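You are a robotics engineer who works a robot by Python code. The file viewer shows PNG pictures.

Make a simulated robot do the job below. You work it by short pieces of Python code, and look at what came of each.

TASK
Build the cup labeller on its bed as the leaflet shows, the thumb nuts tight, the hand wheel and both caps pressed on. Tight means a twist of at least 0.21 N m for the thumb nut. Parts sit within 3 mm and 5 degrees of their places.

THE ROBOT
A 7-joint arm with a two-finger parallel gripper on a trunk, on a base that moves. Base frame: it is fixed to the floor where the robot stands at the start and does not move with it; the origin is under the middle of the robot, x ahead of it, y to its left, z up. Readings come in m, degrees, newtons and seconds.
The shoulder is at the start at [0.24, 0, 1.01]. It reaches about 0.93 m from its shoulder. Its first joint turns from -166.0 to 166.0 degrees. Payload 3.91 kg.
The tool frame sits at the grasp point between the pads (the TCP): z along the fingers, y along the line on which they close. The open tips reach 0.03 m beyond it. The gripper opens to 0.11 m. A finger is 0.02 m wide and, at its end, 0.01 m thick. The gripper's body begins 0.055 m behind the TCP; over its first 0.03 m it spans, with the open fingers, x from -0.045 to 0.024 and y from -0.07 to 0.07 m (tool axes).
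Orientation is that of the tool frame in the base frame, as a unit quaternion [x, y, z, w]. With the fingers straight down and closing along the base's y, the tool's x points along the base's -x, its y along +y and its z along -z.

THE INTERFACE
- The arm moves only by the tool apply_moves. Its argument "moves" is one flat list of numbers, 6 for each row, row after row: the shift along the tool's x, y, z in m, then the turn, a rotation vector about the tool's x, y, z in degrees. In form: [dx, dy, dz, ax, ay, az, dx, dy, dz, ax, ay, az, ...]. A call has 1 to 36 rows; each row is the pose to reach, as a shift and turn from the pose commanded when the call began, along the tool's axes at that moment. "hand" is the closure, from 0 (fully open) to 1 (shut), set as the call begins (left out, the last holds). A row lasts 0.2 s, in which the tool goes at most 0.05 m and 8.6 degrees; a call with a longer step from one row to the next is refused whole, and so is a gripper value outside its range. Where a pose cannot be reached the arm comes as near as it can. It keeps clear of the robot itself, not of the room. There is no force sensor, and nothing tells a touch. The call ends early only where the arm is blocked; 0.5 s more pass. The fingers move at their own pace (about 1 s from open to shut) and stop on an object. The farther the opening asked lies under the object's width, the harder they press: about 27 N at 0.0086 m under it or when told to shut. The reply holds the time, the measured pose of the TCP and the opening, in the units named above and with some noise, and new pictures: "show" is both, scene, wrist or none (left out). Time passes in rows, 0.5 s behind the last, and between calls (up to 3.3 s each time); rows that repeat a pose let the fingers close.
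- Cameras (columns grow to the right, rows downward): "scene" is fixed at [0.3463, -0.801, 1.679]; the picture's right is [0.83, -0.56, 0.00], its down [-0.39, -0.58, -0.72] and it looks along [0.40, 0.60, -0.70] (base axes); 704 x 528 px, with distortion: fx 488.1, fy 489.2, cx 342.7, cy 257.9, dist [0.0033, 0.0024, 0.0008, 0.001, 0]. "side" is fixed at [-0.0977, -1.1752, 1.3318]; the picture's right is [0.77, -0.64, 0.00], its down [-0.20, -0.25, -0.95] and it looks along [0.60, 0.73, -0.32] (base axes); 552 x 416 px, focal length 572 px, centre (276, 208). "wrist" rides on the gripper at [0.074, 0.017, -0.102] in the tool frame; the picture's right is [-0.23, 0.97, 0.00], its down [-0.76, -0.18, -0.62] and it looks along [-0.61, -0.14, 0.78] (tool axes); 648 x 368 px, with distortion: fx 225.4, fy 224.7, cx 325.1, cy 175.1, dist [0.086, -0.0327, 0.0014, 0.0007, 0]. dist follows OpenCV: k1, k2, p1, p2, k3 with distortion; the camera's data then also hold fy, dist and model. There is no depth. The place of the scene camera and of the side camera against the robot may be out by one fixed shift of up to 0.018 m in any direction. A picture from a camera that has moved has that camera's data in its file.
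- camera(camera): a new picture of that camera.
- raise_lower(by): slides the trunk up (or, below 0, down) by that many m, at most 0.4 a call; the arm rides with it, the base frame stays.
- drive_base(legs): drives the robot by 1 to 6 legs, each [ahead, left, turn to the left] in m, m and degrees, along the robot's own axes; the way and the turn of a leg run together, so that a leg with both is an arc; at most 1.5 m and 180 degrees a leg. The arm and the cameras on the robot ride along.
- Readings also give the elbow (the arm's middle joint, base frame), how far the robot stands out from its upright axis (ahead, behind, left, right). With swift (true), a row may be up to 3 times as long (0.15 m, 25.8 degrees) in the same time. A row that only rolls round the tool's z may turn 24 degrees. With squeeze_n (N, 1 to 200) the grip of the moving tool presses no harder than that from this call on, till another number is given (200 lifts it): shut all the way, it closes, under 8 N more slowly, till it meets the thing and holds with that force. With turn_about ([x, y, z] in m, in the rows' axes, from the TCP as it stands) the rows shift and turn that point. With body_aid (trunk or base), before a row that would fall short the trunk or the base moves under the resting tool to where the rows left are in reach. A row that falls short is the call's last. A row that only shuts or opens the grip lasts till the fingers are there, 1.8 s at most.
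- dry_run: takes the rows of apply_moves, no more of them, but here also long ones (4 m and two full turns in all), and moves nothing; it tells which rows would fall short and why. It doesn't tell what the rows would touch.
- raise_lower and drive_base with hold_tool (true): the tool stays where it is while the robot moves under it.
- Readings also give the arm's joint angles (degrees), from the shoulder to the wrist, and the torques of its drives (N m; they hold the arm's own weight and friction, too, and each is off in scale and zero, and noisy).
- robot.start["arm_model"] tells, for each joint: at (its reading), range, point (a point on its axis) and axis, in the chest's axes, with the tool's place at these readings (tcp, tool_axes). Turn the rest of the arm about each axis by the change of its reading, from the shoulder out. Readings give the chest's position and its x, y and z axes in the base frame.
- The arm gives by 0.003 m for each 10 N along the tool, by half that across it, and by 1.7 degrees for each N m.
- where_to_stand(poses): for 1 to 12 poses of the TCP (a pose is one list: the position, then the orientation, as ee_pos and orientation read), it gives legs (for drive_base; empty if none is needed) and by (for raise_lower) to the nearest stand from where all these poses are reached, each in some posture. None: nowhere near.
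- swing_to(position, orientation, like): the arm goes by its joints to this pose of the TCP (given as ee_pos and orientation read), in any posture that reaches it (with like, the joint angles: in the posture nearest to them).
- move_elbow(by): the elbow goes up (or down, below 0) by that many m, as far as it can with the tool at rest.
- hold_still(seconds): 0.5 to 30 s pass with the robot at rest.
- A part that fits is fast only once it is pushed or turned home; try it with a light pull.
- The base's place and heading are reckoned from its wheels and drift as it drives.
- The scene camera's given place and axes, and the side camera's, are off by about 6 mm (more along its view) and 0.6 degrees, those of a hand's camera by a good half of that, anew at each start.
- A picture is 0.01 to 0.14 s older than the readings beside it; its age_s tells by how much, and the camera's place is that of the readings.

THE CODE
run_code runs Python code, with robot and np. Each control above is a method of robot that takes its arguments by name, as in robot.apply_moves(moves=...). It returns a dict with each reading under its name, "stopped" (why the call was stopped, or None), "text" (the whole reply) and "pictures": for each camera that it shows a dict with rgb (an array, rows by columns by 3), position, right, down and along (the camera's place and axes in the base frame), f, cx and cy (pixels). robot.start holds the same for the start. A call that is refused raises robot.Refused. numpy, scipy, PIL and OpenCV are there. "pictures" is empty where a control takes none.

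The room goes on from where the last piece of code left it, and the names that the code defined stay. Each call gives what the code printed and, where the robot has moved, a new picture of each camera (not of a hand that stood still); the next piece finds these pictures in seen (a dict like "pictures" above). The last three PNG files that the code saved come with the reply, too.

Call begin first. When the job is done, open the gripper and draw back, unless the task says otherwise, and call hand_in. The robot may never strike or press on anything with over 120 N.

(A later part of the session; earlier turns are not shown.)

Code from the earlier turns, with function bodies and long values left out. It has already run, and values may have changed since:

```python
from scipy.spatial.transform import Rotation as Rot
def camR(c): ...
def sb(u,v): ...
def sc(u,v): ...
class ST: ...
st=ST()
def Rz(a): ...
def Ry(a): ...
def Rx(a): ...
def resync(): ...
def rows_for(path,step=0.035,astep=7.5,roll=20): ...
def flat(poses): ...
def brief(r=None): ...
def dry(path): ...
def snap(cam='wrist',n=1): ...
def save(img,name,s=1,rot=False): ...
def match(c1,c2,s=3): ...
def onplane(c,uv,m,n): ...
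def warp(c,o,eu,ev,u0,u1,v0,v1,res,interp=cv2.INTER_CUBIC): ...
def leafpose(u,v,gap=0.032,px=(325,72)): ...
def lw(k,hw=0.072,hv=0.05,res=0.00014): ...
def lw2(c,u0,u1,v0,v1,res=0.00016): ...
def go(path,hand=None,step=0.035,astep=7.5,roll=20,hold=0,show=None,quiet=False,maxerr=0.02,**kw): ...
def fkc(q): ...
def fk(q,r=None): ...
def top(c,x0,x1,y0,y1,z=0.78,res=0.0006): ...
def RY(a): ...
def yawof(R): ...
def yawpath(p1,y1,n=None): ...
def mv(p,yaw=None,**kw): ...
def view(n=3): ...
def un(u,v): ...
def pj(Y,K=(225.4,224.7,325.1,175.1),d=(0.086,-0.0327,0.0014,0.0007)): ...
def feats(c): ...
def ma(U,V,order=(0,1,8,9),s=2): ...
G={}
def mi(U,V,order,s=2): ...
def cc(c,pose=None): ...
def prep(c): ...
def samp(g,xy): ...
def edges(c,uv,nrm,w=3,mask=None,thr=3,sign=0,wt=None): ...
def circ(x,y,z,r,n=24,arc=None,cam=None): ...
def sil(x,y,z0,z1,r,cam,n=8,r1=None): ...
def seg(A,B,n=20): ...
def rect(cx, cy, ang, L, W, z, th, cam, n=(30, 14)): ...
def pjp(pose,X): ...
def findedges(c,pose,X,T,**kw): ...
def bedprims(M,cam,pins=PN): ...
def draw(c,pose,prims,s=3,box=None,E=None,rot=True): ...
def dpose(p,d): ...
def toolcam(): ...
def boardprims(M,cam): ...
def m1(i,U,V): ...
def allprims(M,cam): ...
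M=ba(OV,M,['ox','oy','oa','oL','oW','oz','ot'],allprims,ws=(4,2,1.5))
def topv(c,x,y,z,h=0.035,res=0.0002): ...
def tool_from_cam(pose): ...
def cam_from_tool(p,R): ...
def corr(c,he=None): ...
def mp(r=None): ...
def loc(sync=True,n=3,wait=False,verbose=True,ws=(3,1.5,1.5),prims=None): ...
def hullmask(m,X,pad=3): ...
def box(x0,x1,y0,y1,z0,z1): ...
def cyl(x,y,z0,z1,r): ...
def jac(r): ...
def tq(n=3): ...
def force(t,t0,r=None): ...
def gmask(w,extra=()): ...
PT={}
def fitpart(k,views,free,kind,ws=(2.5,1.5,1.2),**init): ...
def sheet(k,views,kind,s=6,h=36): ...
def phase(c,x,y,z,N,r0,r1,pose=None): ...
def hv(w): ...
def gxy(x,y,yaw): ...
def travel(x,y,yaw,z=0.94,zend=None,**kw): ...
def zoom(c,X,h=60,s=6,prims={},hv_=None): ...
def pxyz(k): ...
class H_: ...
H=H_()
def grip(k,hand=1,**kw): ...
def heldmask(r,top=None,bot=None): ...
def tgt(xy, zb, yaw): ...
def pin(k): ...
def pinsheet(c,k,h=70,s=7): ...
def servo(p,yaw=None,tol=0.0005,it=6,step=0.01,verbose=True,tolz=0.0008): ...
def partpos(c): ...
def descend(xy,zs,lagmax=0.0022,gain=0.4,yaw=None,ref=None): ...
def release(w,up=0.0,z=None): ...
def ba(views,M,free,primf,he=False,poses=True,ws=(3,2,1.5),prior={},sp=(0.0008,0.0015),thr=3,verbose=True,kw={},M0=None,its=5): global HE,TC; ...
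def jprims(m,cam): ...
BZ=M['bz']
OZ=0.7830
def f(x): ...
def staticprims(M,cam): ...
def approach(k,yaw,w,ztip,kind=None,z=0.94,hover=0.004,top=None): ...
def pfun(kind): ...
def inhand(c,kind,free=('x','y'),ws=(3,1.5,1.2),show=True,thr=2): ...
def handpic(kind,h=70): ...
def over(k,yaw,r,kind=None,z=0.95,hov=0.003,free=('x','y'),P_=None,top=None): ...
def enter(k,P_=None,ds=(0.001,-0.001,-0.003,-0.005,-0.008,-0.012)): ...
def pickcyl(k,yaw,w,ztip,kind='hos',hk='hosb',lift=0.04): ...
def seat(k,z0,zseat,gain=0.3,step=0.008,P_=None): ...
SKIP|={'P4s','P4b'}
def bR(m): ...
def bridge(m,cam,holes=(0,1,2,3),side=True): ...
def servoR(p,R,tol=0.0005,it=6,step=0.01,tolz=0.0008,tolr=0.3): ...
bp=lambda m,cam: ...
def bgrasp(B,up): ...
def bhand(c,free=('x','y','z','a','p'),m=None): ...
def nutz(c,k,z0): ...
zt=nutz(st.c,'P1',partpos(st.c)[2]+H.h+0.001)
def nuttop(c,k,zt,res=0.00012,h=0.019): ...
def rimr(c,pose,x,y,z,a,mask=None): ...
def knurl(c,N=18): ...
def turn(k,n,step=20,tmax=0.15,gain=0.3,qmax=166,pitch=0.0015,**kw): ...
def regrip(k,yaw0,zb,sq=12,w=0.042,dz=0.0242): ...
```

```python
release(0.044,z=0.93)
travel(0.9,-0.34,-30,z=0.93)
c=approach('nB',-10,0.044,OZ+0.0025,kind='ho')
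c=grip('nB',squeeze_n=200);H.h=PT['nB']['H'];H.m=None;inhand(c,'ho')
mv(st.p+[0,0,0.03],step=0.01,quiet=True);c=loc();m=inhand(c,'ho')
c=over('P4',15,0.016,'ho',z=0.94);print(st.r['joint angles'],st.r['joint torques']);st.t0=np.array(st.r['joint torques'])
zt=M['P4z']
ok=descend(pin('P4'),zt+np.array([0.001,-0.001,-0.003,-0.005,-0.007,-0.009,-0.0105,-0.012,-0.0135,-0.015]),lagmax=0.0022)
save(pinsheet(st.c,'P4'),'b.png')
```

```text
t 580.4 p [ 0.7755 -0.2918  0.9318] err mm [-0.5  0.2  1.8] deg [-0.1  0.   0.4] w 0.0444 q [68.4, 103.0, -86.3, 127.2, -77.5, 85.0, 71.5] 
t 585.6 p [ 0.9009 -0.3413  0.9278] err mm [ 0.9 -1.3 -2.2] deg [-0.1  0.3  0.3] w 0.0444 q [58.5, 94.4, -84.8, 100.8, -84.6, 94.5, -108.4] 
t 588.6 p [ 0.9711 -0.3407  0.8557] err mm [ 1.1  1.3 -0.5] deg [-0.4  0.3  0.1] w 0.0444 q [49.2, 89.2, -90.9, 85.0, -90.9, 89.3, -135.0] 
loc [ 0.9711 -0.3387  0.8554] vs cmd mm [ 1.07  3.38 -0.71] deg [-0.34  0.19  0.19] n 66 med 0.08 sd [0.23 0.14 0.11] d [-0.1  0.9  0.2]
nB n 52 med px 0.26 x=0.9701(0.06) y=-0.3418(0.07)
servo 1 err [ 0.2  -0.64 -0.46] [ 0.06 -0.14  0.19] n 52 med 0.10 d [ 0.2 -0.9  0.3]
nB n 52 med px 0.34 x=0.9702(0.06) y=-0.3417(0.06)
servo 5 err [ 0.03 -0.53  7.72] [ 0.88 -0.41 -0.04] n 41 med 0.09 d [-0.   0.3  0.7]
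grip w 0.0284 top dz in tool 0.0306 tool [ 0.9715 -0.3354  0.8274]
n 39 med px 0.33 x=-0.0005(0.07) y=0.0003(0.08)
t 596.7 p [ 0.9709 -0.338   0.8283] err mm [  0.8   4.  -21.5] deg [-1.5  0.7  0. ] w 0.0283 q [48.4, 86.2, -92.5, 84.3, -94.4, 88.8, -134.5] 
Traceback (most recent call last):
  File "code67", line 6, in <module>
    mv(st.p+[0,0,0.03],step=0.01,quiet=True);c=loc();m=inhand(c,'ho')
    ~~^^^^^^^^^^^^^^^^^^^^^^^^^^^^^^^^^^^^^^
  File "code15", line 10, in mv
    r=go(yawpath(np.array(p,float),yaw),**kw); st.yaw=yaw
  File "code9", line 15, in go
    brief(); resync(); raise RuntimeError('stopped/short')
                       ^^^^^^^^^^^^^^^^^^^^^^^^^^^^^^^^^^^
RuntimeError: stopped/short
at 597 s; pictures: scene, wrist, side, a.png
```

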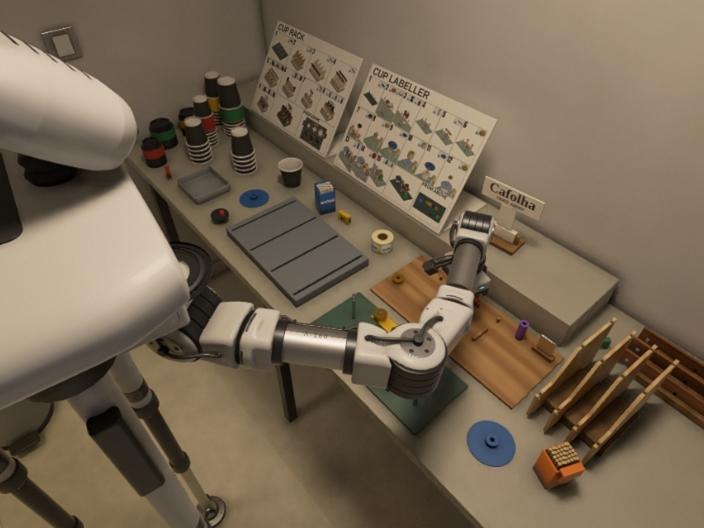

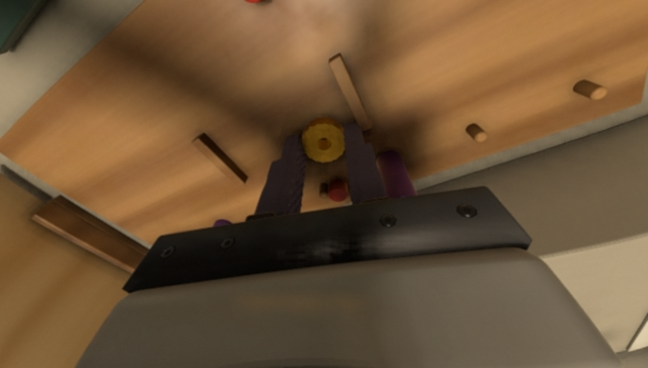

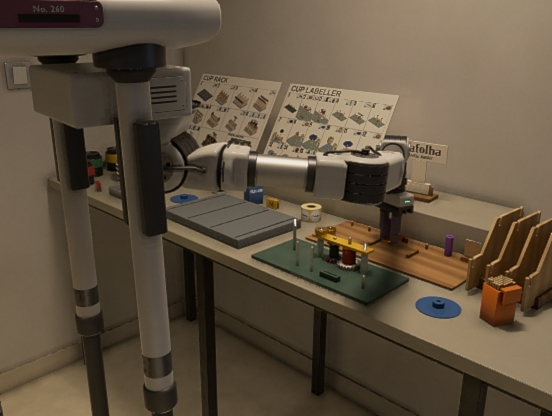

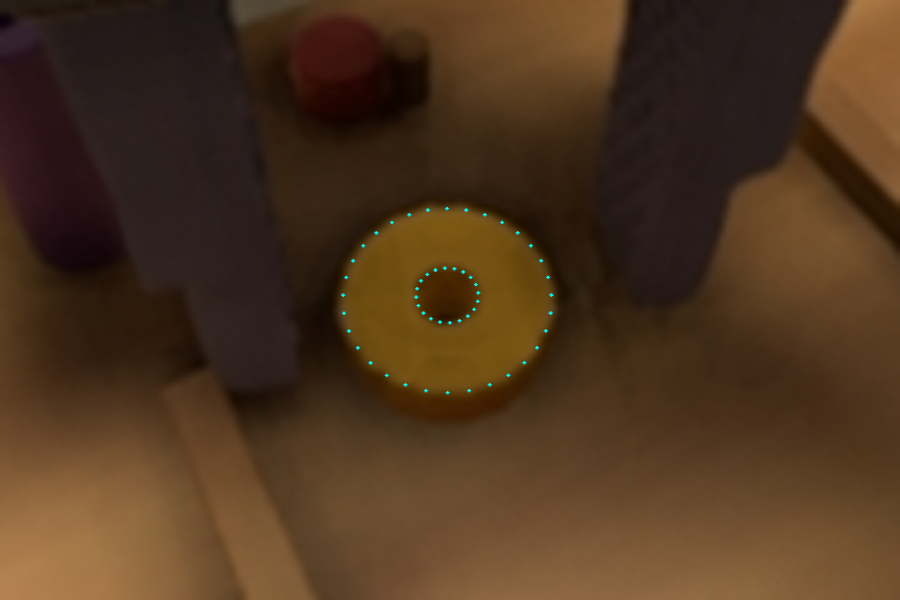

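```python
i0=[i for i,l in enumerate(st.log) if l[2]['t']>588][0]
t0=np.array(st.log[i0+1][2]['joint torques'])
for l in st.log[i0:]:
    r=l[2];print(r['t'],l[0],r['ee_pos'],r['width'],r['joint torques'],force(r['joint torques'],t0,r)[:3].round(1))
```

```text
588.6 [ 0.97   -0.342   0.8562] [0.9711, -0.3407, 0.8557] 0.0444 [0.77, 18.37, 8.01, 0.68, -0.18, -0.05, -0.05] [ 3.2  1.  -1.2]
589.6 [ 0.9701 -0.3421  0.8352] [0.97, -0.3437, 0.8348] 0.0444 [-0.3, 17.68, 7.71, 0.33, -0.18, -0.12, -0.08] [-0. -0. -0.]
590.0 [ 0.9701 -0.3421  0.8352] [0.9703, -0.3428, 0.8343] 0.0444 [-0.25, 18.24, 7.96, 0.35, -0.1, -0.04, -0.02] [ 0.4 -0.  -1.1]
591.1 [ 0.9701 -0.342   0.8198] [0.9698, -0.3429, 0.8267] 0.0444 [0.69, 11.72, 1.86, 0.66, -0.58, 0.23, -0.08] [ 4.5  0.7 14. ]
591.8 [ 0.9701 -0.342   0.8198] [0.9697, -0.3429, 0.8266] 0.0445 [-0.07, 7.15, -2.25, 0.05, -0.81, 0.13, -0.08] [ 2.  -0.1 25.1]
592.3 [ 0.9701 -0.342   0.8198] [0.9699, -0.3426, 0.8266] 0.0438 [-1.64, 4.21, -4.41, 0.15, -0.89, -0.37, -0.08] [-0.6 -2.3 32. ]
592.8 [ 0.9701 -0.342   0.8198] [0.9701, -0.3426, 0.8266] 0.0438 [-1.47, 0.64, -8.11, -0.33, -1.33, -0.51, -0.1] [-1.4 -1.9 41.6]
593.3 [ 0.9701 -0.342   0.8198] [0.9698, -0.3425, 0.8266] 0.0437 [-1.8, -2.32, -10.84, 0.1, -1.31, -0.28, -0.08] [ 0.3 -2.8 48.1]
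593.8 [ 0.9701 -0.342   0.8198] [0.9698, -0.3424, 0.8265] 0.0432 [-2.77, -5.11, -13.62, -0.44, -1.49, -0.56, -0.12] [-3.  -3.7 55.8]
595.8 [ 0.9701 -0.342   0.8198] [0.9727, -0.3353, 0.8267] 0.0284 [6.55, -1.66, -15.77, -4.42, -3.92, 2.12, -0.22] [ 3.1 11.7 53.9]
596.7 [ 0.9701 -0.342   0.8498] [0.9709, -0.338, 0.8283] 0.0283 [1.66, 17.64, 5.97, -0.06, -0.75, 0.52, -0.09] [3.  3.  2.1]
at 597 s; pictures: none, as the robot has not moved
```

```python
def servo(p,yaw=None,tol=0.0005,it=6,step=0.01,verbose=True,tolz=0.0008,R=None):
    p=np.array(p,float);acc=np.zeros(3)
    for i in range(it):
        if R is None: mv(p,yaw,quiet=True,step=step,hold=1)
        else: go((p,R),quiet=True,step=step,hold=1)
        c=loc(sync=False,verbose=False);e=c['tool'][0]-p;rv=Rot.from_matrix(c['tool'][1]@st.R.T).as_rotvec();er=np.degrees(rv)
        if np.hypot(*e[:2])<tol and abs(e[2])<tolz and np.abs(er).max()<0.35: break
        if np.abs(e).max()>(0.005 if i==0 else 0.0028) or np.abs(acc).max()>0.0055:
            st.c=c;st.p=p-acc;print('SERVO GUARD',i,e*1e3,acc*1e3,st.r['joint torques']);raise RuntimeError('servo guard')
        g=0.85 if i==0 else 0.5
        if i<it-1: st.p,st.R=p+g*e,Rot.from_rotvec(g*rv).as_matrix()@st.R;acc+=g*e
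    if verbose: print('servo',i,'err',np.round(e*1e3,2),np.round(er,2),'n',ba.n,'med %.2f'%ba.med,'d',np.round(c['d'][:3]*1e3,1))
    st.c=c;return c
def servoR(p,R,tolr=None,**kw): return servo(p,R=R,**kw)
st.yaw=-10
c=loc();mv([st.p[0],st.p[1],st.p[2]+0.003],-10,quiet=True);c=loc();inhand(c,'ho',('x','y','z'))
c=servo([0.968,-0.350,0.831]);c=servo([0.968,-0.350,0.8272])
release(0.040,z=0.86);c=loc();PT['nB'].update(x=0.968,y=-0.350);fitpart('nB',[c],['x','y'],'ho',ws=(4,2,1.5))
save(zoom(c,pxyz('nB'),90,5,pfun('ho')(PT['nB'],c['pose'][0]),60),'b.png')
```

```text
loc [ 0.9709 -0.337   0.831 ] vs cmd mm [0.02 0.96 2.67] deg [-0.07  0.06 -0.2 ] n 14 med 0.10 sd [0.35 0.8  0.25] d [0.6 0.1 2.2]
loc [ 0.9698 -0.336   0.8303] vs cmd mm [-1.14  1.01 -3.67] deg [-0.42 -0.1  -0.14] n 32 med 0.22 sd [0.27 0.21 0.13] d [0.4 2.6 0.5]
n 39 med px 0.25 x=-0.0025(0.29) y=0.0006(0.11) z=-0.0273(0.50)
servo 5 err [ 0.1  -0.23 -0.92] [-0.02 -0.01  0.03] n 31 med 0.11 d [ 1.1  1.4 -0. ]
servo 0 err [-0.44 -0.02 -0.18] [-0.01 -0.04  0.07] n 30 med 0.10 d [ 1.9  0.5 -0.2]
t 604.1 p [ 0.9651 -0.3523  0.8593] err mm [-2.9 -2.3 -0.7] deg [-0.2 -0.1  0. ] w 0.0403 q [51.1, 88.2, -90.3, 85.9, -91.9, 89.7, -135.8] 
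loc [ 0.9655 -0.3532  0.861 ] vs cmd mm [-2.55 -3.2   1.02] deg [-0.03 -0.17 -0.33] n 53 med 0.54 sd [0.32 0.26 0.15] d [-0.8  0.   0.6]
nB n 52 med px 0.25 x=0.9647(0.06) y=-0.3529(0.06)
at 604 s; pictures: scene, wrist, side, b.png
```

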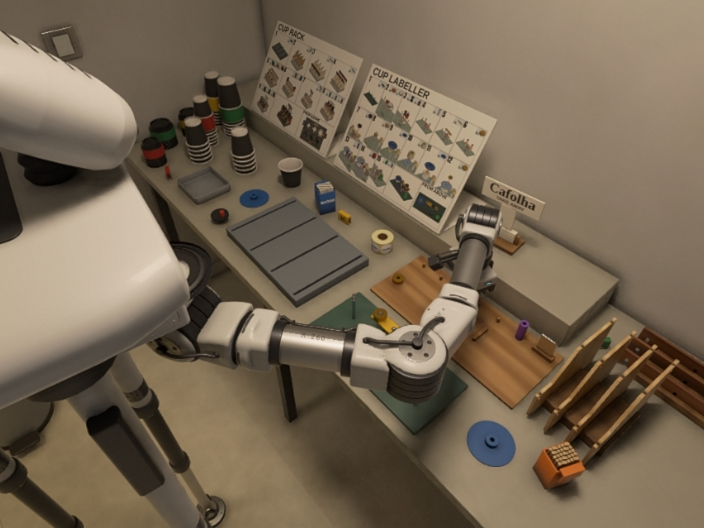

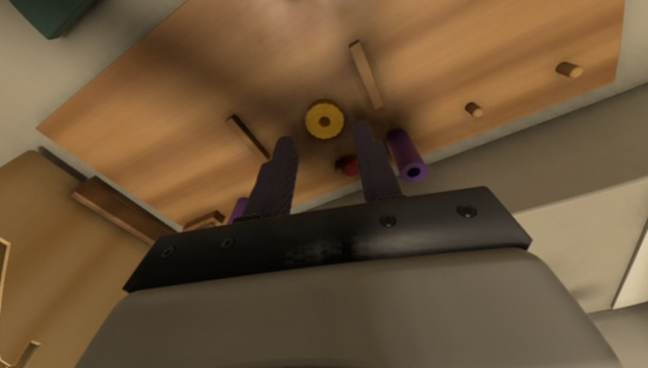

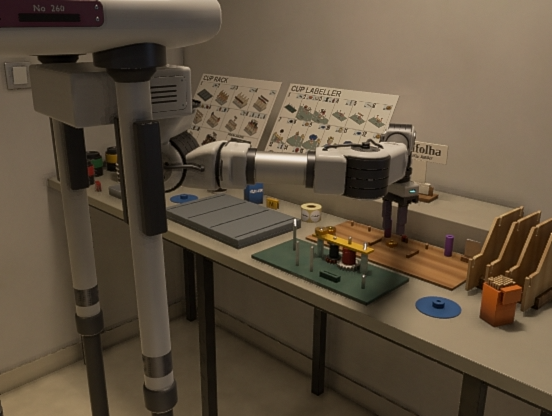

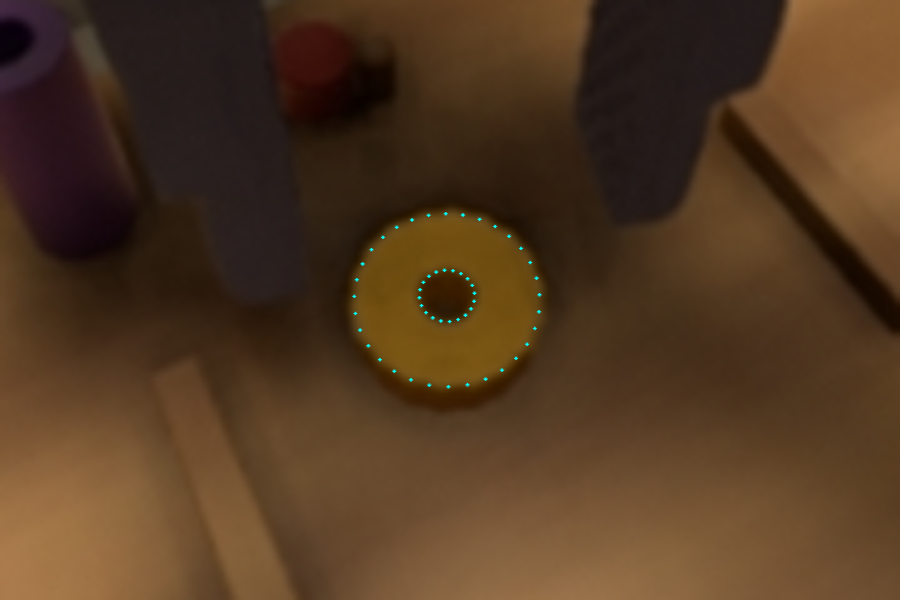

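```python
def bedonly(M,cam): return {k:v for k,v in bedprims(M,cam).items() if k not in SKIP and k[:2] not in SKIP and not (k[0]=='P' and k[2]=='t')}
resync();mv([st.p[0],st.p[1],0.95],hand=0,quiet=True);st.mask=None
RV=[]
for x,y,z,yw in [(0.88,-0.30,0.97,-84),(0.88,-0.42,0.97,-84),(0.88,-0.38,0.98,-174)]:
    mv([x,y,z],yw,quiet=True,hold=1);RV.append(loc(prims=bedonly))
M1=ba(RV,dict(M,oy=M['oy']-0.005),['ox','oy','oa'],boardprims,poses=False,ws=(7,4,2,1.5),prior=dict(oa=0.1));print([(M1[k]-M[k]) for k in ('ox','oy','oa')])
save(np.vstack([draw(c,c['pose'],{**bedonly(M,c['pose'][0]),**boardprims(M1,c['pose'][0])},2.6) for c in RV]),'a.png')
```

```text
loc [ 0.8819 -0.2992  0.9708] vs cmd mm [1.88 0.85 0.8 ] deg [-0.33 -0.02  0.07] n 122 med 0.08 sd [0.33 0.28 0.35] d [0.9 0.5 1.2]
loc [ 0.8784 -0.4189  0.9724] vs cmd mm [-1.6   1.14  2.41] deg [ 0.26 -0.13  0.13] n 78 med 0.09 sd [0.36 0.37 0.32] d [ 0.2 -0.1 -0.9]
loc [ 0.8821 -0.3819  0.9766] vs cmd mm [ 2.14 -1.93 -3.37] deg [-0.12  0.42 -0.43] n 121 med 0.15 sd [0.3  0.42 0.34] d [-0.  -0.2 -0.9]
n 107 med px 0.24 ox=0.9541(0.06) oy=-0.3667(0.12) oa=0.0980(0.54)
[np.float64(-0.0017008124805680813), np.float64(-0.0051058167902992), np.float64(-0.0046542453756603375)]
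at 612 s; pictures: scene, wrist, side, a.png
```

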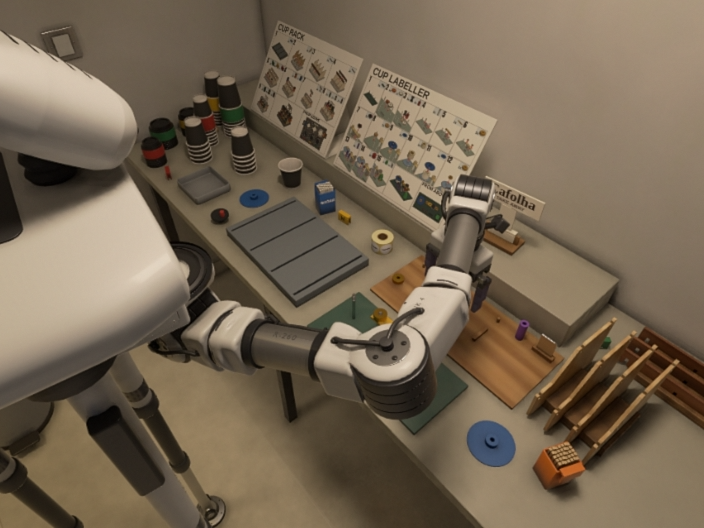

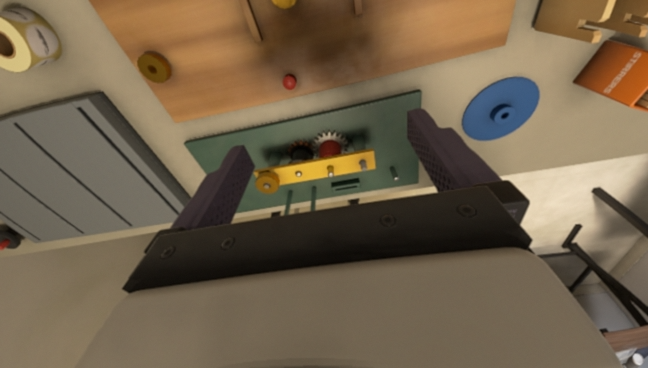

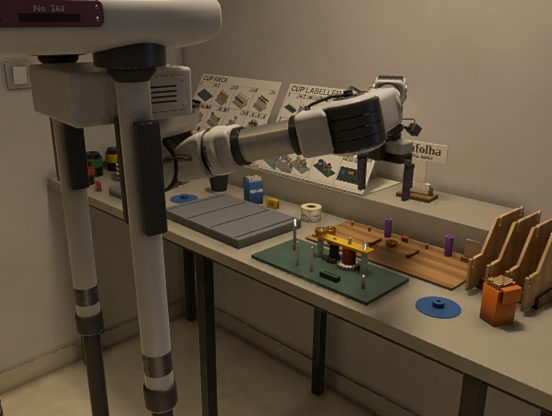

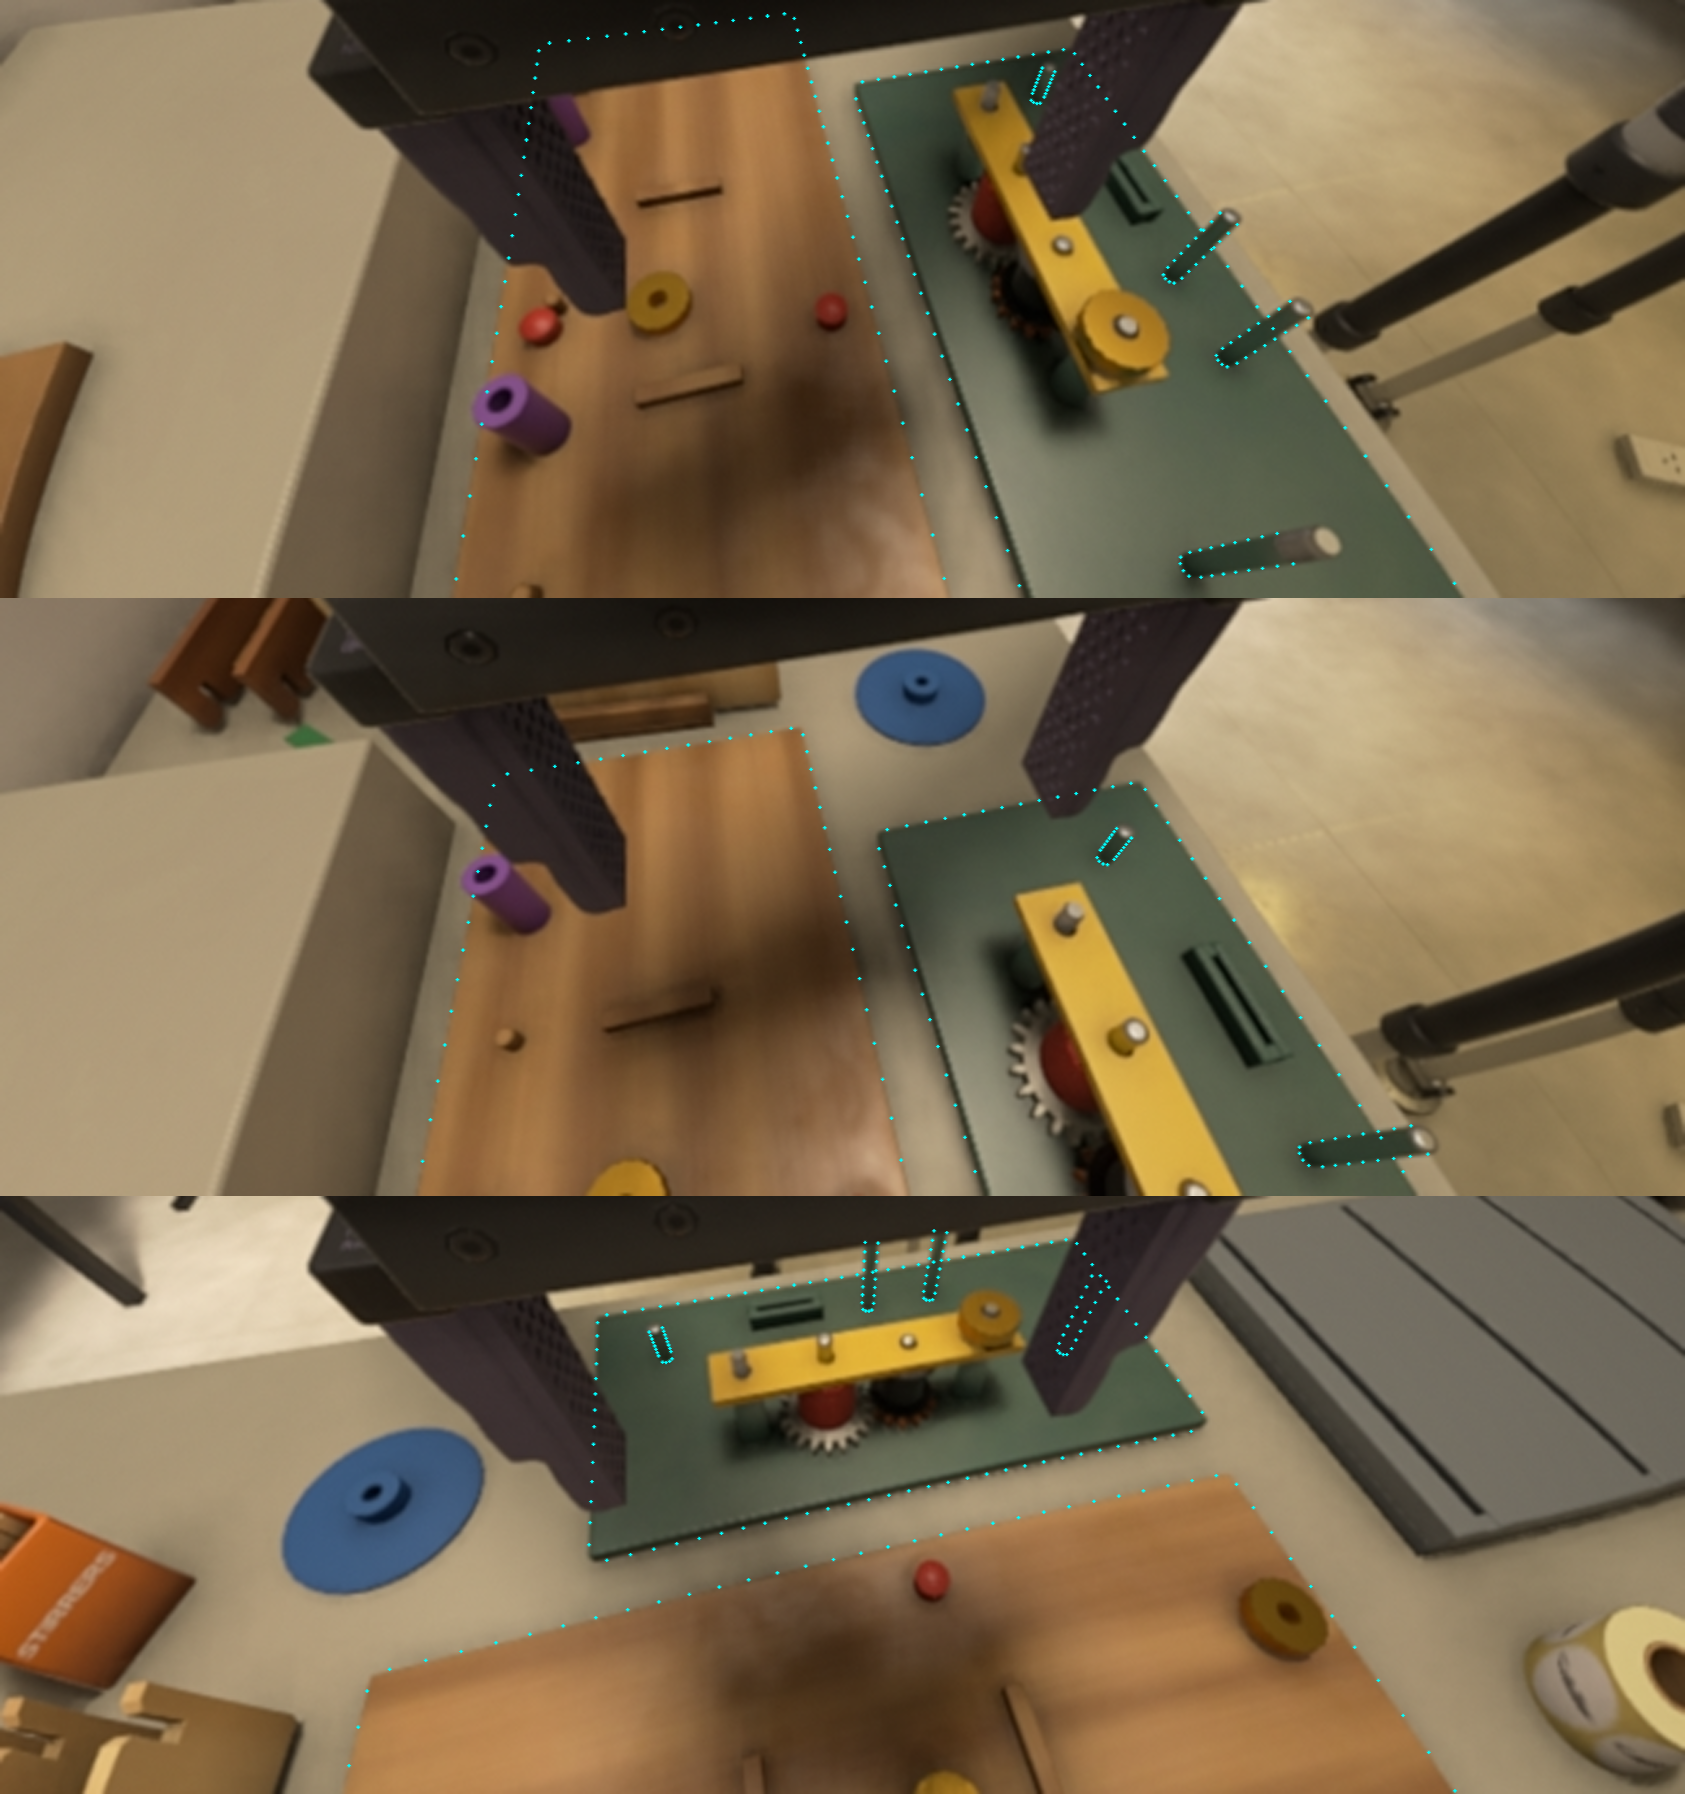

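```python
da=np.degrees(M1['oa']-M['oa']);o0=np.array([M['ox'],M['oy'],0]);o1=np.array([M1['ox'],M1['oy'],0])
bmove=lambda X:Rz(da)@(np.array(X)-o0)+o1
for k in ('nA','u1','u2'): PT[k]['x'],PT[k]['y'],_=bmove(pxyz(k))
for k in ('c1','c2'): G[k]=bmove(G[k])
M.update({k:M1[k] for k in ('ox','oy','oa')})
for k in ('nA','u1','u2','nB'): print(pxyz(k));fitpart(k,RV,['x','y'],'ho',ws=(3,2,1.2))
c=approach('nB',-84,0.044,OZ+0.0025,kind='ho')
c=grip('nB',squeeze_n=200);H.h=PT['nB']['H'];H.m=None;inhand(c,'ho')
mv(st.p+[0,0,0.03],step=0.01,quiet=True);c=loc();m=inhand(c,'ho')
c=over('P4',15,0.016,'ho',z=0.94);print(st.r['joint angles'],st.r['joint torques']);st.t0=np.array(st.r['joint torques'])
zt=M['P4z']
ok=descend(pin('P4'),zt+np.array([0.001,-0.001,-0.003,-0.005,-0.007,-0.009,-0.0105,-0.012,-0.0135,-0.015]),lagmax=0.0022)
save(pinsheet(st.c,'P4'),'b.png')
```

```text
[ 0.9131 -0.1888  0.7967]
nA n 52 med px 0.10 x=0.9133(0.07) y=-0.1887(0.08)
[ 1.0104 -0.3022  0.8328]
u1 n 52 med px 0.07 x=1.0107(0.06) y=-0.3017(0.06)
[ 1.0273 -0.4752  0.8328]
u2 n 35 med px 0.14 x=1.0271(0.09) y=-0.4741(0.10)
[ 0.9647 -0.3529  0.7969]
nB n 65 med px 0.17 x=0.9653(0.07) y=-0.3523(0.07)
t 616.6 p [ 0.9659 -0.3529  0.8568] err mm [ 0.9 -0.5  0.6] deg [0.1 0.1 0.2] w 0.0441 q [51.1, 91.3, -93.2, 86.0, -88.5, 86.9, -62.1] 
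loc [ 0.9656 -0.3524  0.8571] vs cmd mm [0.58 0.01 0.97] deg [-0.04  0.2   0.14] n 110 med 0.38 sd [0.16 0.14 0.14] d [ 1.1  0.  -0.4]
nB n 50 med px 0.36 x=0.9650(0.07) y=-0.3522(0.07)
servo 2 err [ 0.17  0.18 -0.36] [-0.14 -0.    0.03] n 85 med 0.46 d [-0.3 -0.6 -0.9]
nB n 38 med px 0.44 x=0.9656(0.08) y=-0.3515(0.08)
servo 5 err [-0.83  0.19  0.07] [-0.11  0.18 -0.12] n 98 med 0.47 d [ 0.7  0.4 -0.3]
grip w 0.0286 top dz in tool 0.0231 tool [ 0.9646 -0.3507  0.82  ]
n 33 med px 0.34 x=0.0019(0.08) y=-0.0001(0.08)
loc [ 0.9642 -0.3521  0.8492] vs cmd mm [-1.1  -0.57 -0.64] deg [ 0.5  -0.18 -0.13] n 104 med 0.35 sd [0.15 0.13 0.13] d [0.4 0.6 0.2]
n 39 med px 0.18 x=0.0018(0.06) y=0.0000(0.07)
t 630.0 p [ 0.7859 -0.4186  0.9158] err mm [-1.4  0.2 -1. ] deg [-0.2 -0.3 -0.1] w 0.0286 q [81.1, 91.2, -83.5, 120.4, -86.0, 94.8, -156.2] 
loc [ 0.7866 -0.4176  0.9163] vs cmd mm [-0.67  1.22 -0.5 ] deg [-0.1  -0.24 -0.14] n 103 med 0.10 sd [0.18 0.25 0.16] d [-1.4  0.7 -0.7]
n 38 med px 0.17 x=0.0018(0.06) y=0.0000(0.06)
in-hand change mm [-0.04  0.01  0.  ]
servo 5 err [ 0.86 -0.17  0.54] [-0.41  0.32  0.14] n 99 med 0.09 d [ 0.2 -0.1 -0.5]
[80.9, 90.4, -85.7, 120.1, -87.7, 94.0, -156.6] [-0.38, 14.09, 7.96, -0.17, -0.04, 0.02, -0.01]
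cmd 74.1 is 74.8 lag 0.7 xy [ 0.84 -0.4 ] F [2.3 0.8 2. ] n 98
cmd 72.1 is 73.7 lag 1.6 xy [0.55 1.04] F [1.8 0.5 2.1] n 103
cmd 70.1 is 71.4 lag 1.3 xy [0.04 0.03] F [2.7 0.4 2.3] n 103
cmd 68.1 is 69.7 lag 1.6 xy [0.18 0.14] F [2.  0.8 1.9] n 100
cmd 66.1 is 66.9 lag 0.8 xy [0.11 0.1 ] F [2.3 0.4 2.2] n 98
cmd 64.1 is 64.7 lag 0.5 xy [0.01 0.05] F [2.4 0.2 2. ] n 100
cmd 62.6 is 61.8 lag -0.8 xy [0.21 0.17] F [ 1.8  0.1 -0. ] n 97
cmd 61.1 is 61.8 lag 0.6 xy [0.21 0.14] F [ 5.9 -1.   2.2] n 96
cmd 59.6 is 61.8 lag 2.2 xy [0.21 0.15] F [ 4.1 -0.9  5.4] n 97
cmd 58.1 is 61.8 lag 3.6 xy [0.19 0.14] F [ 1.6 -0.1  9.2] n 96
BLOCKED
at 639 s; pictures: scene, wrist, side, a.png, b.png
```

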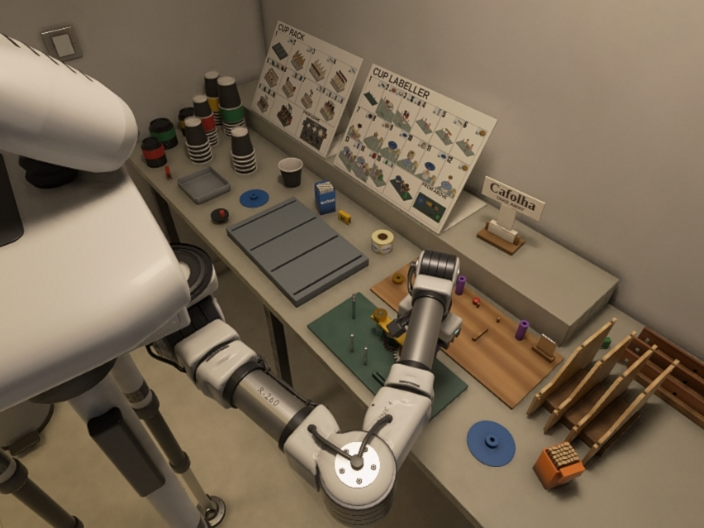

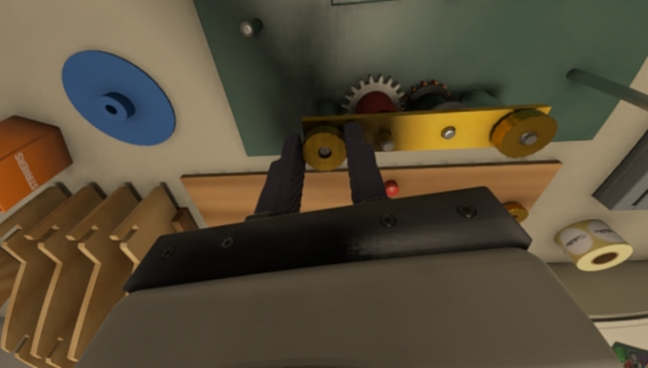

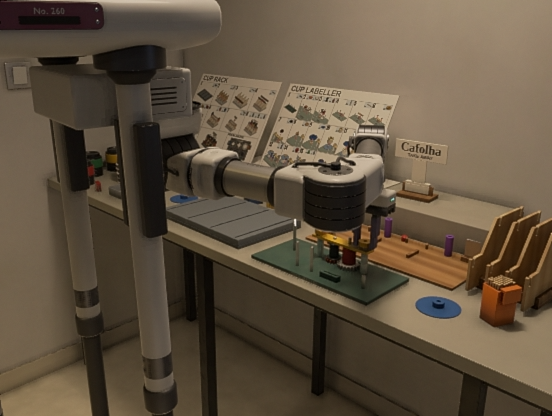

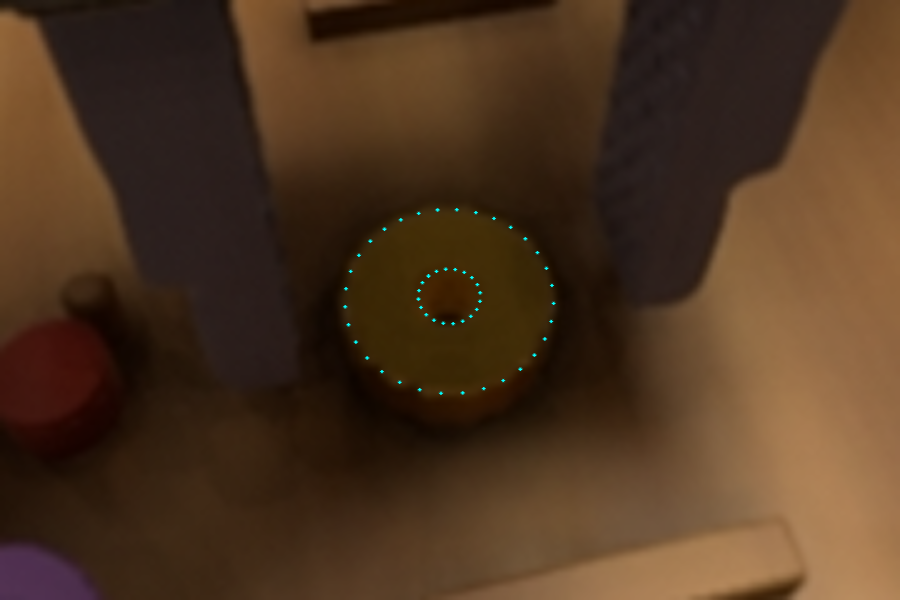

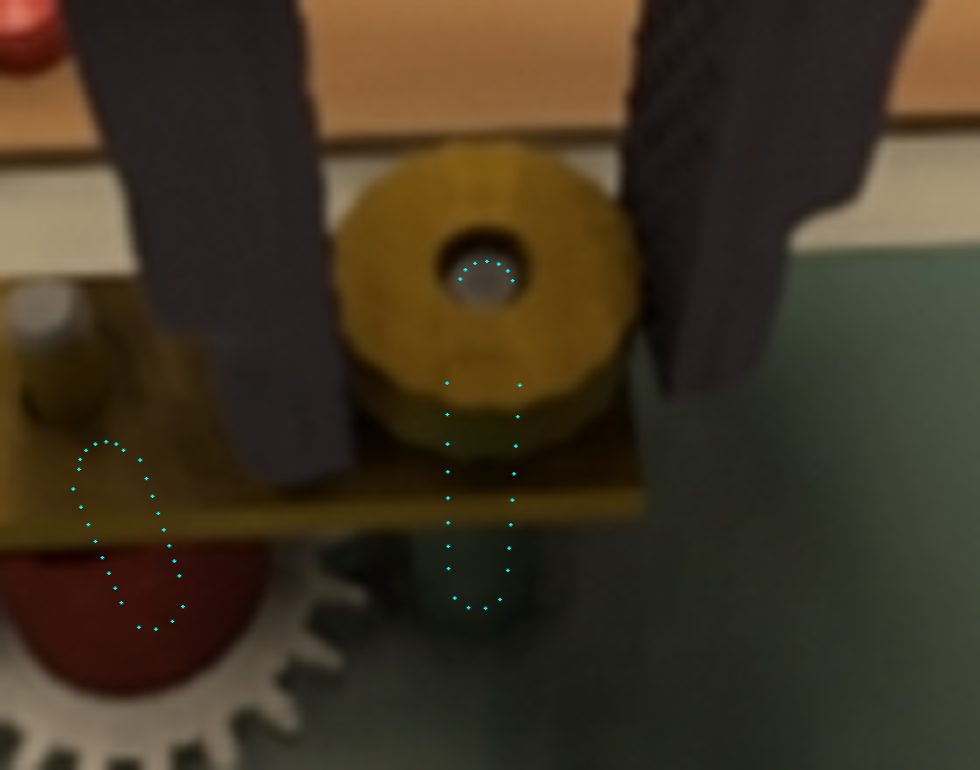

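```python
mv(st.p+[0,0,0.0022],quiet=True,squeeze_n=16,hold=1);st.c=loc(sync=False)
print(turn('P4',12,step=30,pitch=0.00125))
for s in range(1,4):
    regrip('P4',18,BZ+0.0621-0.00108*s,sq=16,w=0.041)
    r_=turn('P4',12,step=39,pitch=0.00125);print(r_)
    if r_=='tight': break
```

```text
loc [ 0.7876 -0.4185  0.8855] vs cmd mm [0.29 0.35 1.47] deg [-0.32  0.15  0.15] n 98 med 0.13 sd [0.17 0.22 0.17] d [-0.5 -0.4  0.4]
yaw -15 (0.3) z 61.77 nut 61.9 xy [0.4 0.2] t7 -0.02 F [1.9 0.4 1.1] w 0.0291 kn -2.2 1.2 q7 -126.5
yaw -45 (0.1) z 61.69 nut 61.3 xy [0.2 0.3] t7 -0.02 F [ 4.5 -1.9  4.3] w 0.0291 kn -3.5 1.0 q7 -96.0
yaw -75 (0.4) z 61.36 nut 60.8 xy [0.2 0.3] t7 -0.03 F [1.9 0.9 2.1] w 0.0291 kn -2.5 1.5 q7 -66.3
yaw -105 (0.4) z 61.16 nut 61.6 xy [-0.2 -0.5] t7 -0.08 F [4.  3.  1.7] w 0.0291 kn -2.7 1.5 q7 -36.4
yaw -135 (0.2) z 61.45 nut 61.0 xy [ 0.3 -0.2] t7 -0.03 F [ 3.8 -1.1  4.8] w 0.0291 kn -2.8 1.1 q7 -6.3
yaw -165 (0.4) z 60.57 nut 60.7 xy [-0.2 -0.2] t7 -0.04 F [ 2.1 -0.1  2. ] w 0.0291 kn -3.0 2.0 q7 23.2
yaw -195 (0.4) z 60.47 nut 60.5 xy [-0.1  0.1] t7 -0.06 F [3.4 1.5 1.1] w 0.0293 kn -1.2 1.5 q7 53.1
yaw -225 (0.2) z 60.52 nut 61.1 xy [-0.6  0.3] t7 -0.04 F [ 0.7  0.9 -1.3] w 0.0293 kn -1.3 0.6 q7 82.9
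yaw -255 (0.3) z 60.56 nut 61.8 xy [-0.2  0.5] t7 -0.09 F [0.3 1.4 2.1] w 0.0293 kn -0.5 0.6 q7 113.0
yaw -285 (0.6) z 60.11 nut 60.5 xy [0. 1.] t7 -0.06 F [ 3.  -0.4  4.9] w 0.0293 kn -0.6 1.2 q7 142.7
wrist end
end
servo 6 err [-0.28  0.14 -0.13] [-0.11  0.11  0.02] n 98 med 0.12 d [ 0.6  0.8 -0.1]
nut bottom 60.70 32
w 0.0295 off [0.0001 0.0001 0.0246] kn -6.4 1.1
yaw -21 (0.4) z 60.84 nut 60.7 xy [0.  0.6] t7 -0.08 F [ 0.4  2.6 -1.7] w 0.0295 kn -4.7 1.2 q7 -120.7
yaw -60 (0.3) z 60.56 nut 60.3 xy [-0.   0.4] t7 -0.05 F [ 3.1  5.  -0.9] w 0.0295 kn -5.0 1.0 q7 -81.9
yaw -99 (0.2) z 60.41 nut 60.6 xy [-0.  -0.3] t7 -0.09 F [-2.3  3.5  0.1] w 0.0295 kn -4.7 0.8 q7 -42.5
yaw -138 (0.5) z 60.71 nut 60.3 xy [ 0.4 -0.3] t7 -0.13 F [-0.1  3.7 -0. ] w 0.0295 kn -3.3 0.6 q7 -3.7
yaw -177 (0.4) z 60.04 nut 60.0 xy [-0.3 -0. ] t7 -0.01 F [ 2.2  2.  -2.8] w 0.0294 kn -5.5 1.2 q7 35.2
yaw -216 (0.1) z 61.63 nut 60.7 xy [0.7 0.4] t7 -0.02 F [ 3.7  2.6 -2.8] w 0.0295 kn -4.1 1.1 q7 74.4
yaw -255 (0.4) z 60.25 nut 60.6 xy [-0.3  0.5] t7 -0.05 F [ 0.2  2.8 -2.3] w 0.0294 kn -5.7 0.5 q7 113.1
yaw -294 (0.6) z 60.01 nut 60.1 xy [-0.1  1. ] t7 -0.07 F [-4.   5.2 -2.1] w 0.0294 kn 6.2 0.9 q7 151.8
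wrist end
end
servo 0 err [-0.18 -0.31  0.52] [-0.16 -0.   -0.21] n 97 med 0.13 d [ 1.   1.2 -0.5]
nut bottom 59.61 31
w 0.0285 off [0.0001 0.0001 0.0251] kn 4.3 0.8
yaw -21 (0.8) z 59.62 nut 59.6 xy [-0.   0.6] t7 -0.07 F [-2.5  4.1  2. ] w 0.0285 kn 3.4 1.3 q7 -121.2
yaw -60 (0.5) z 59.33 nut 59.6 xy [-0.   0.3] t7 -0.01 F [0.9 2.3 1.8] w 0.0285 kn 2.1 0.5 q7 -82.1
yaw -99 (0.3) z 58.81 nut 59.3 xy [-0.  0.] t7 -0.05 F [-0.1  2.6  2.3] w 0.0285 kn -0.5 0.4 q7 -42.9
yaw -138 (0.5) z 59.16 nut 59.2 xy [ 0.4 -0.2] t7 -0.02 F [-1.   2.2 -0.1] w 0.0285 kn -5.6 0.6 q7 -4.2
yaw -177 (0.3) z 58.89 nut 59.4 xy [ 0.3 -0.6] t7 -0.07 F [-2.6  1.  -0.1] w 0.0285 kn 3.2 1.1 q7 34.7
yaw -216 (0.4) z 58.43 nut 59.3 xy [-0.7  0.1] t7 -0.04 F [-1.4  0.3  0.5] w 0.0285 kn 2.1 0.6 q7 73.5
yaw -255 (0.0) z 58.32 nut 60.3 xy [-0.2  0.2] t7 -0.03 F [-1.2  2.8  0.4] w 0.0285 kn 6.8 0.6 q7 112.7
yaw -294 (0.4) z 57.90 nut 58.8 xy [-0.   0.7] t7 -0.01 F [-3.8  0.4  0.3] w 0.0285 kn 3.5 1.1 q7 150.9
wrist end
end
servo 0 err [-0.29  0.49  0.43] [ 0.2  -0.02  0.16] n 95 med 0.12 d [ 0.6 -0.8  0.8]
nut bottom 58.73 32
w 0.0293 off [0.0001 0.0001 0.0246] kn -8.3 1.8
yaw -21 (0.4) z 59.00 nut 58.5 xy [0.  0.7] t7 -0.07 F [-3.2  2.1  2.8] w 0.0293 kn -8.3 1.2 q7 -120.4
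yaw -60 (0.3) z 58.57 nut 58.5 xy [-0.   0.1] t7 -0.04 F [2.3 6.2 0.5] w 0.0293 kn -5.0 0.8 q7 -81.9
yaw -99 (0.3) z 58.37 nut 58.3 xy [-0.2 -0.6] t7 -0.06 F [ 2.7  4.  -1.9] w 0.0293 kn -3.4 0.7 q7 -42.8
yaw -138 (0.4) z 58.40 nut 58.6 xy [-1.8 -2. ] t7 -0.09 F [-2.   1.3  0.4] w 0.0289 kn 7.4 0.2 q7 -3.8
yaw -177 (0.4) z 58.13 nut 57.9 xy [-2.2 -0. ] t7 -0.01 F [-0.2  1.7  2.5] w 0.0289 kn 5.8 0.2 q7 35.4
yaw -216 (0.2) z 57.95 nut 59.0 xy [-2.1  1. ] t7 -0.08 F [-3.5  2.1  0. ] w 0.0289 kn 6.1 0.4 q7 74.7
yaw -255 (0.3) z 57.93 nut 58.6 xy [-0.5  1.5] t7 -0.09 F [-4.2  1.7  0.7] w 0.0289 kn 3.0 0.7 q7 113.6
yaw -294 (0.6) z 57.53 nut 57.4 xy [0.6 2.3] t7 -0.07 F [2.7 5.6 0.7] w 0.0289 kn -9.6 0.0 q7 152.7
wrist end
end
at 740 s; pictures: scene, wrist, side
```

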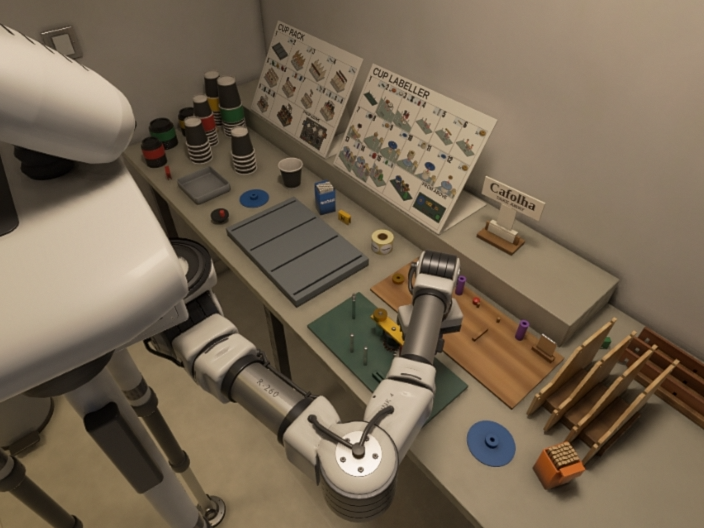

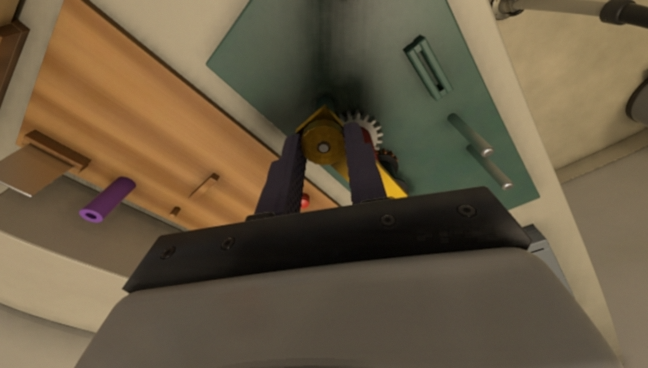

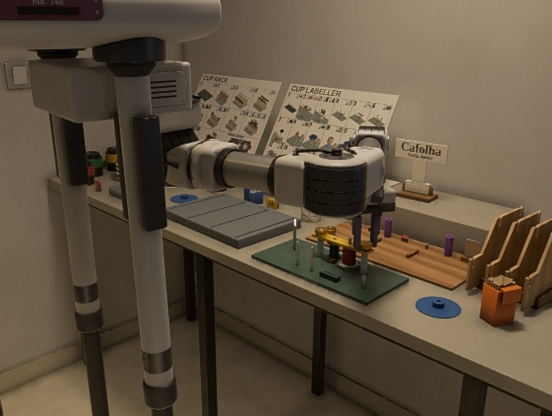

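```python
regrip('P4',18,BZ+0.0576,sq=200,w=0.042)
print(turn('P4',26,step=12,pitch=0.001,tmax=0.36,gain=0.2))
```

```text
servo 7 err [ 0.26  0.44 -0.09] [-0.34  0.02 -0.01] n 95 med 0.11 d [0.1 0.3 1. ]
nut bottom 57.55 32
w 0.0291 off [0.0001 0.0001 0.0241] kn -5.6 0.9
yaw 6 (0.2) z 57.39 nut 57.2 xy [0.1 0.1] t7 -0.05 F [ 0.7 -0.6 -0.5] w 0.0291 kn -7.8 1.0 q7 -147.5
yaw -6 (0.5) z 57.51 nut 57.5 xy [0.2 0.2] t7 -0.06 F [ 0.7 -0.9  0.2] w 0.0291 kn -7.9 1.2 q7 -135.5
yaw -18 (-0.1) z 57.70 nut 57.4 xy [0.3 0.4] t7 -0.04 F [ 4.1 -1.5 -7. ] w 0.0291 kn -8.7 1.3 q7 -123.5
yaw -30 (0.3) z 57.69 nut 57.6 xy [0.3 0.4] t7 -0.06 F [ 0.3 -0.3 -6.2] w 0.0291 kn -6.3 0.6 q7 -111.6
yaw -42 (0.3) z 57.70 nut 57.4 xy [0.4 0.2] t7 -0.03 F [-1.4  0.6 -3.6] w 0.0291 kn -6.5 1.0 q7 -99.7
yaw -54 (0.4) z 57.52 nut 57.3 xy [0.1 0.2] t7 -0.02 F [ 0.4  1.1 -3.2] w 0.0291 kn -6.3 0.9 q7 -87.7
yaw -66 (0.5) z 57.40 nut 56.9 xy [0.2 0.4] t7 -0.05 F [ 2.4  2.9 -5.7] w 0.0291 kn -6.1 1.1 q7 -75.7
yaw -78 (0.3) z 57.36 nut 57.2 xy [0.2 0.1] t7 -0.02 F [ 1.8  3.2 -3.6] w 0.0291 kn -6.1 1.2 q7 -63.7
yaw -90 (0.4) z 57.33 nut 57.0 xy [-0.  0.] t7 -0.03 F [ 1.2  3.1 -3.1] w 0.0291 kn -6.0 0.9 q7 -51.9
yaw -102 (0.1) z 57.26 nut 57.3 xy [-0.2 -0.4] t7 -0.02 F [ 4.9  2.7 -3.3] w 0.0291 kn -4.9 0.8 q7 -39.8
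yaw -114 (0.2) z 57.29 nut 57.6 xy [-0.2 -0.5] t7 -0.06 F [ 2.9  2.3 -2.5] w 0.0289 kn -5.3 0.6 q7 -27.7
yaw -126 (0.1) z 57.13 nut 57.5 xy [-0.4 -0.6] t7 -0.04 F [ 3.9  2.  -2.8] w 0.0289 kn -6.0 0.6 q7 -15.8
yaw -138 (0.3) z 57.19 nut 57.7 xy [-0.5 -0.7] t7 -0.1 F [ 3.1  2.4 -5.1] w 0.0289 kn -5.1 0.7 q7 -3.6
yaw -150 (0.4) z 57.65 nut 56.9 xy [ 0.  -0.4] t7 0.0 F [ 4.3  2.7 -3.4] w 0.0289 kn -5.0 1.1 q7 8.0
yaw -162 (0.3) z 56.99 nut 56.6 xy [-0.5 -0.6] t7 -0.03 F [-1.4  0.9 -2.7] w 0.0289 kn -2.8 0.9 q7 20.2
yaw -174 (0.3) z 57.30 nut 56.6 xy [-0.5  0. ] t7 0.02 F [-2.5  0.  -2.5] w 0.0288 kn -1.9 0.8 q7 32.1
yaw -186 (0.5) z 58.21 nut 57.2 xy [-0.8 -0.1] t7 0.01 F [-3.2  0.1 -5.4] w 0.0282 kn 2.4 0.7 q7 44.0
yaw -198 (0.4) z 57.35 nut 57.1 xy [-1.5  0.1] t7 0.01 F [-3.6 -1.9 -5.3] w 0.0282 kn 2.5 0.5 q7 56.2
yaw -210 (0.3) z 57.59 nut 57.1 xy [-1.1  0.5] t7 0.04 F [-4.7 -1.2 -4.8] w 0.0282 kn 3.0 0.5 q7 68.0
yaw -222 (0.6) z 58.87 nut 57.5 xy [-0.   0.3] t7 0.06 F [-5.9 -0.4 -3.1] w 0.0281 kn 6.0 1.2 q7 79.9
yaw -234 (0.4) z 57.84 nut 57.9 xy [-0.9  0.7] t7 0.08 F [-3.6 -1.5 -2.6] w 0.0281 kn 6.9 0.8 q7 92.2
yaw -246 (0.7) z 57.89 nut 58.8 xy [-0.5  0.9] t7 0.11 F [-5.9  0.1 -2.8] w 0.0281 kn 8.4 0.4 q7 103.7
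yaw -258 (1.1) z 57.76 nut 58.4 xy [-0.4  1. ] t7 0.05 F [-6.1  1.5 -2.6] w 0.0281 kn 5.4 0.6 q7 115.7
yaw -270 (1.1) z 57.62 nut 57.7 xy [-0.2  1. ] t7 0.14 F [-3.   0.2 -4.9] w 0.0281 kn 5.7 1.0 q7 127.2
yaw -282 (0.9) z 57.55 nut 58.3 xy [0.1 1.2] t7 0.17 F [-6.7  1.6 -2.4] w 0.0281 kn 8.1 0.4 q7 139.3
yaw -294 (0.9) z 57.79 nut 56.5 xy [0.4 0.4] t7 0.21 F [-9.2  2.9 -2.5] w 0.0281 kn 4.0 0.5 q7 150.8
more
at 778 s; pictures: scene, wrist, side
```

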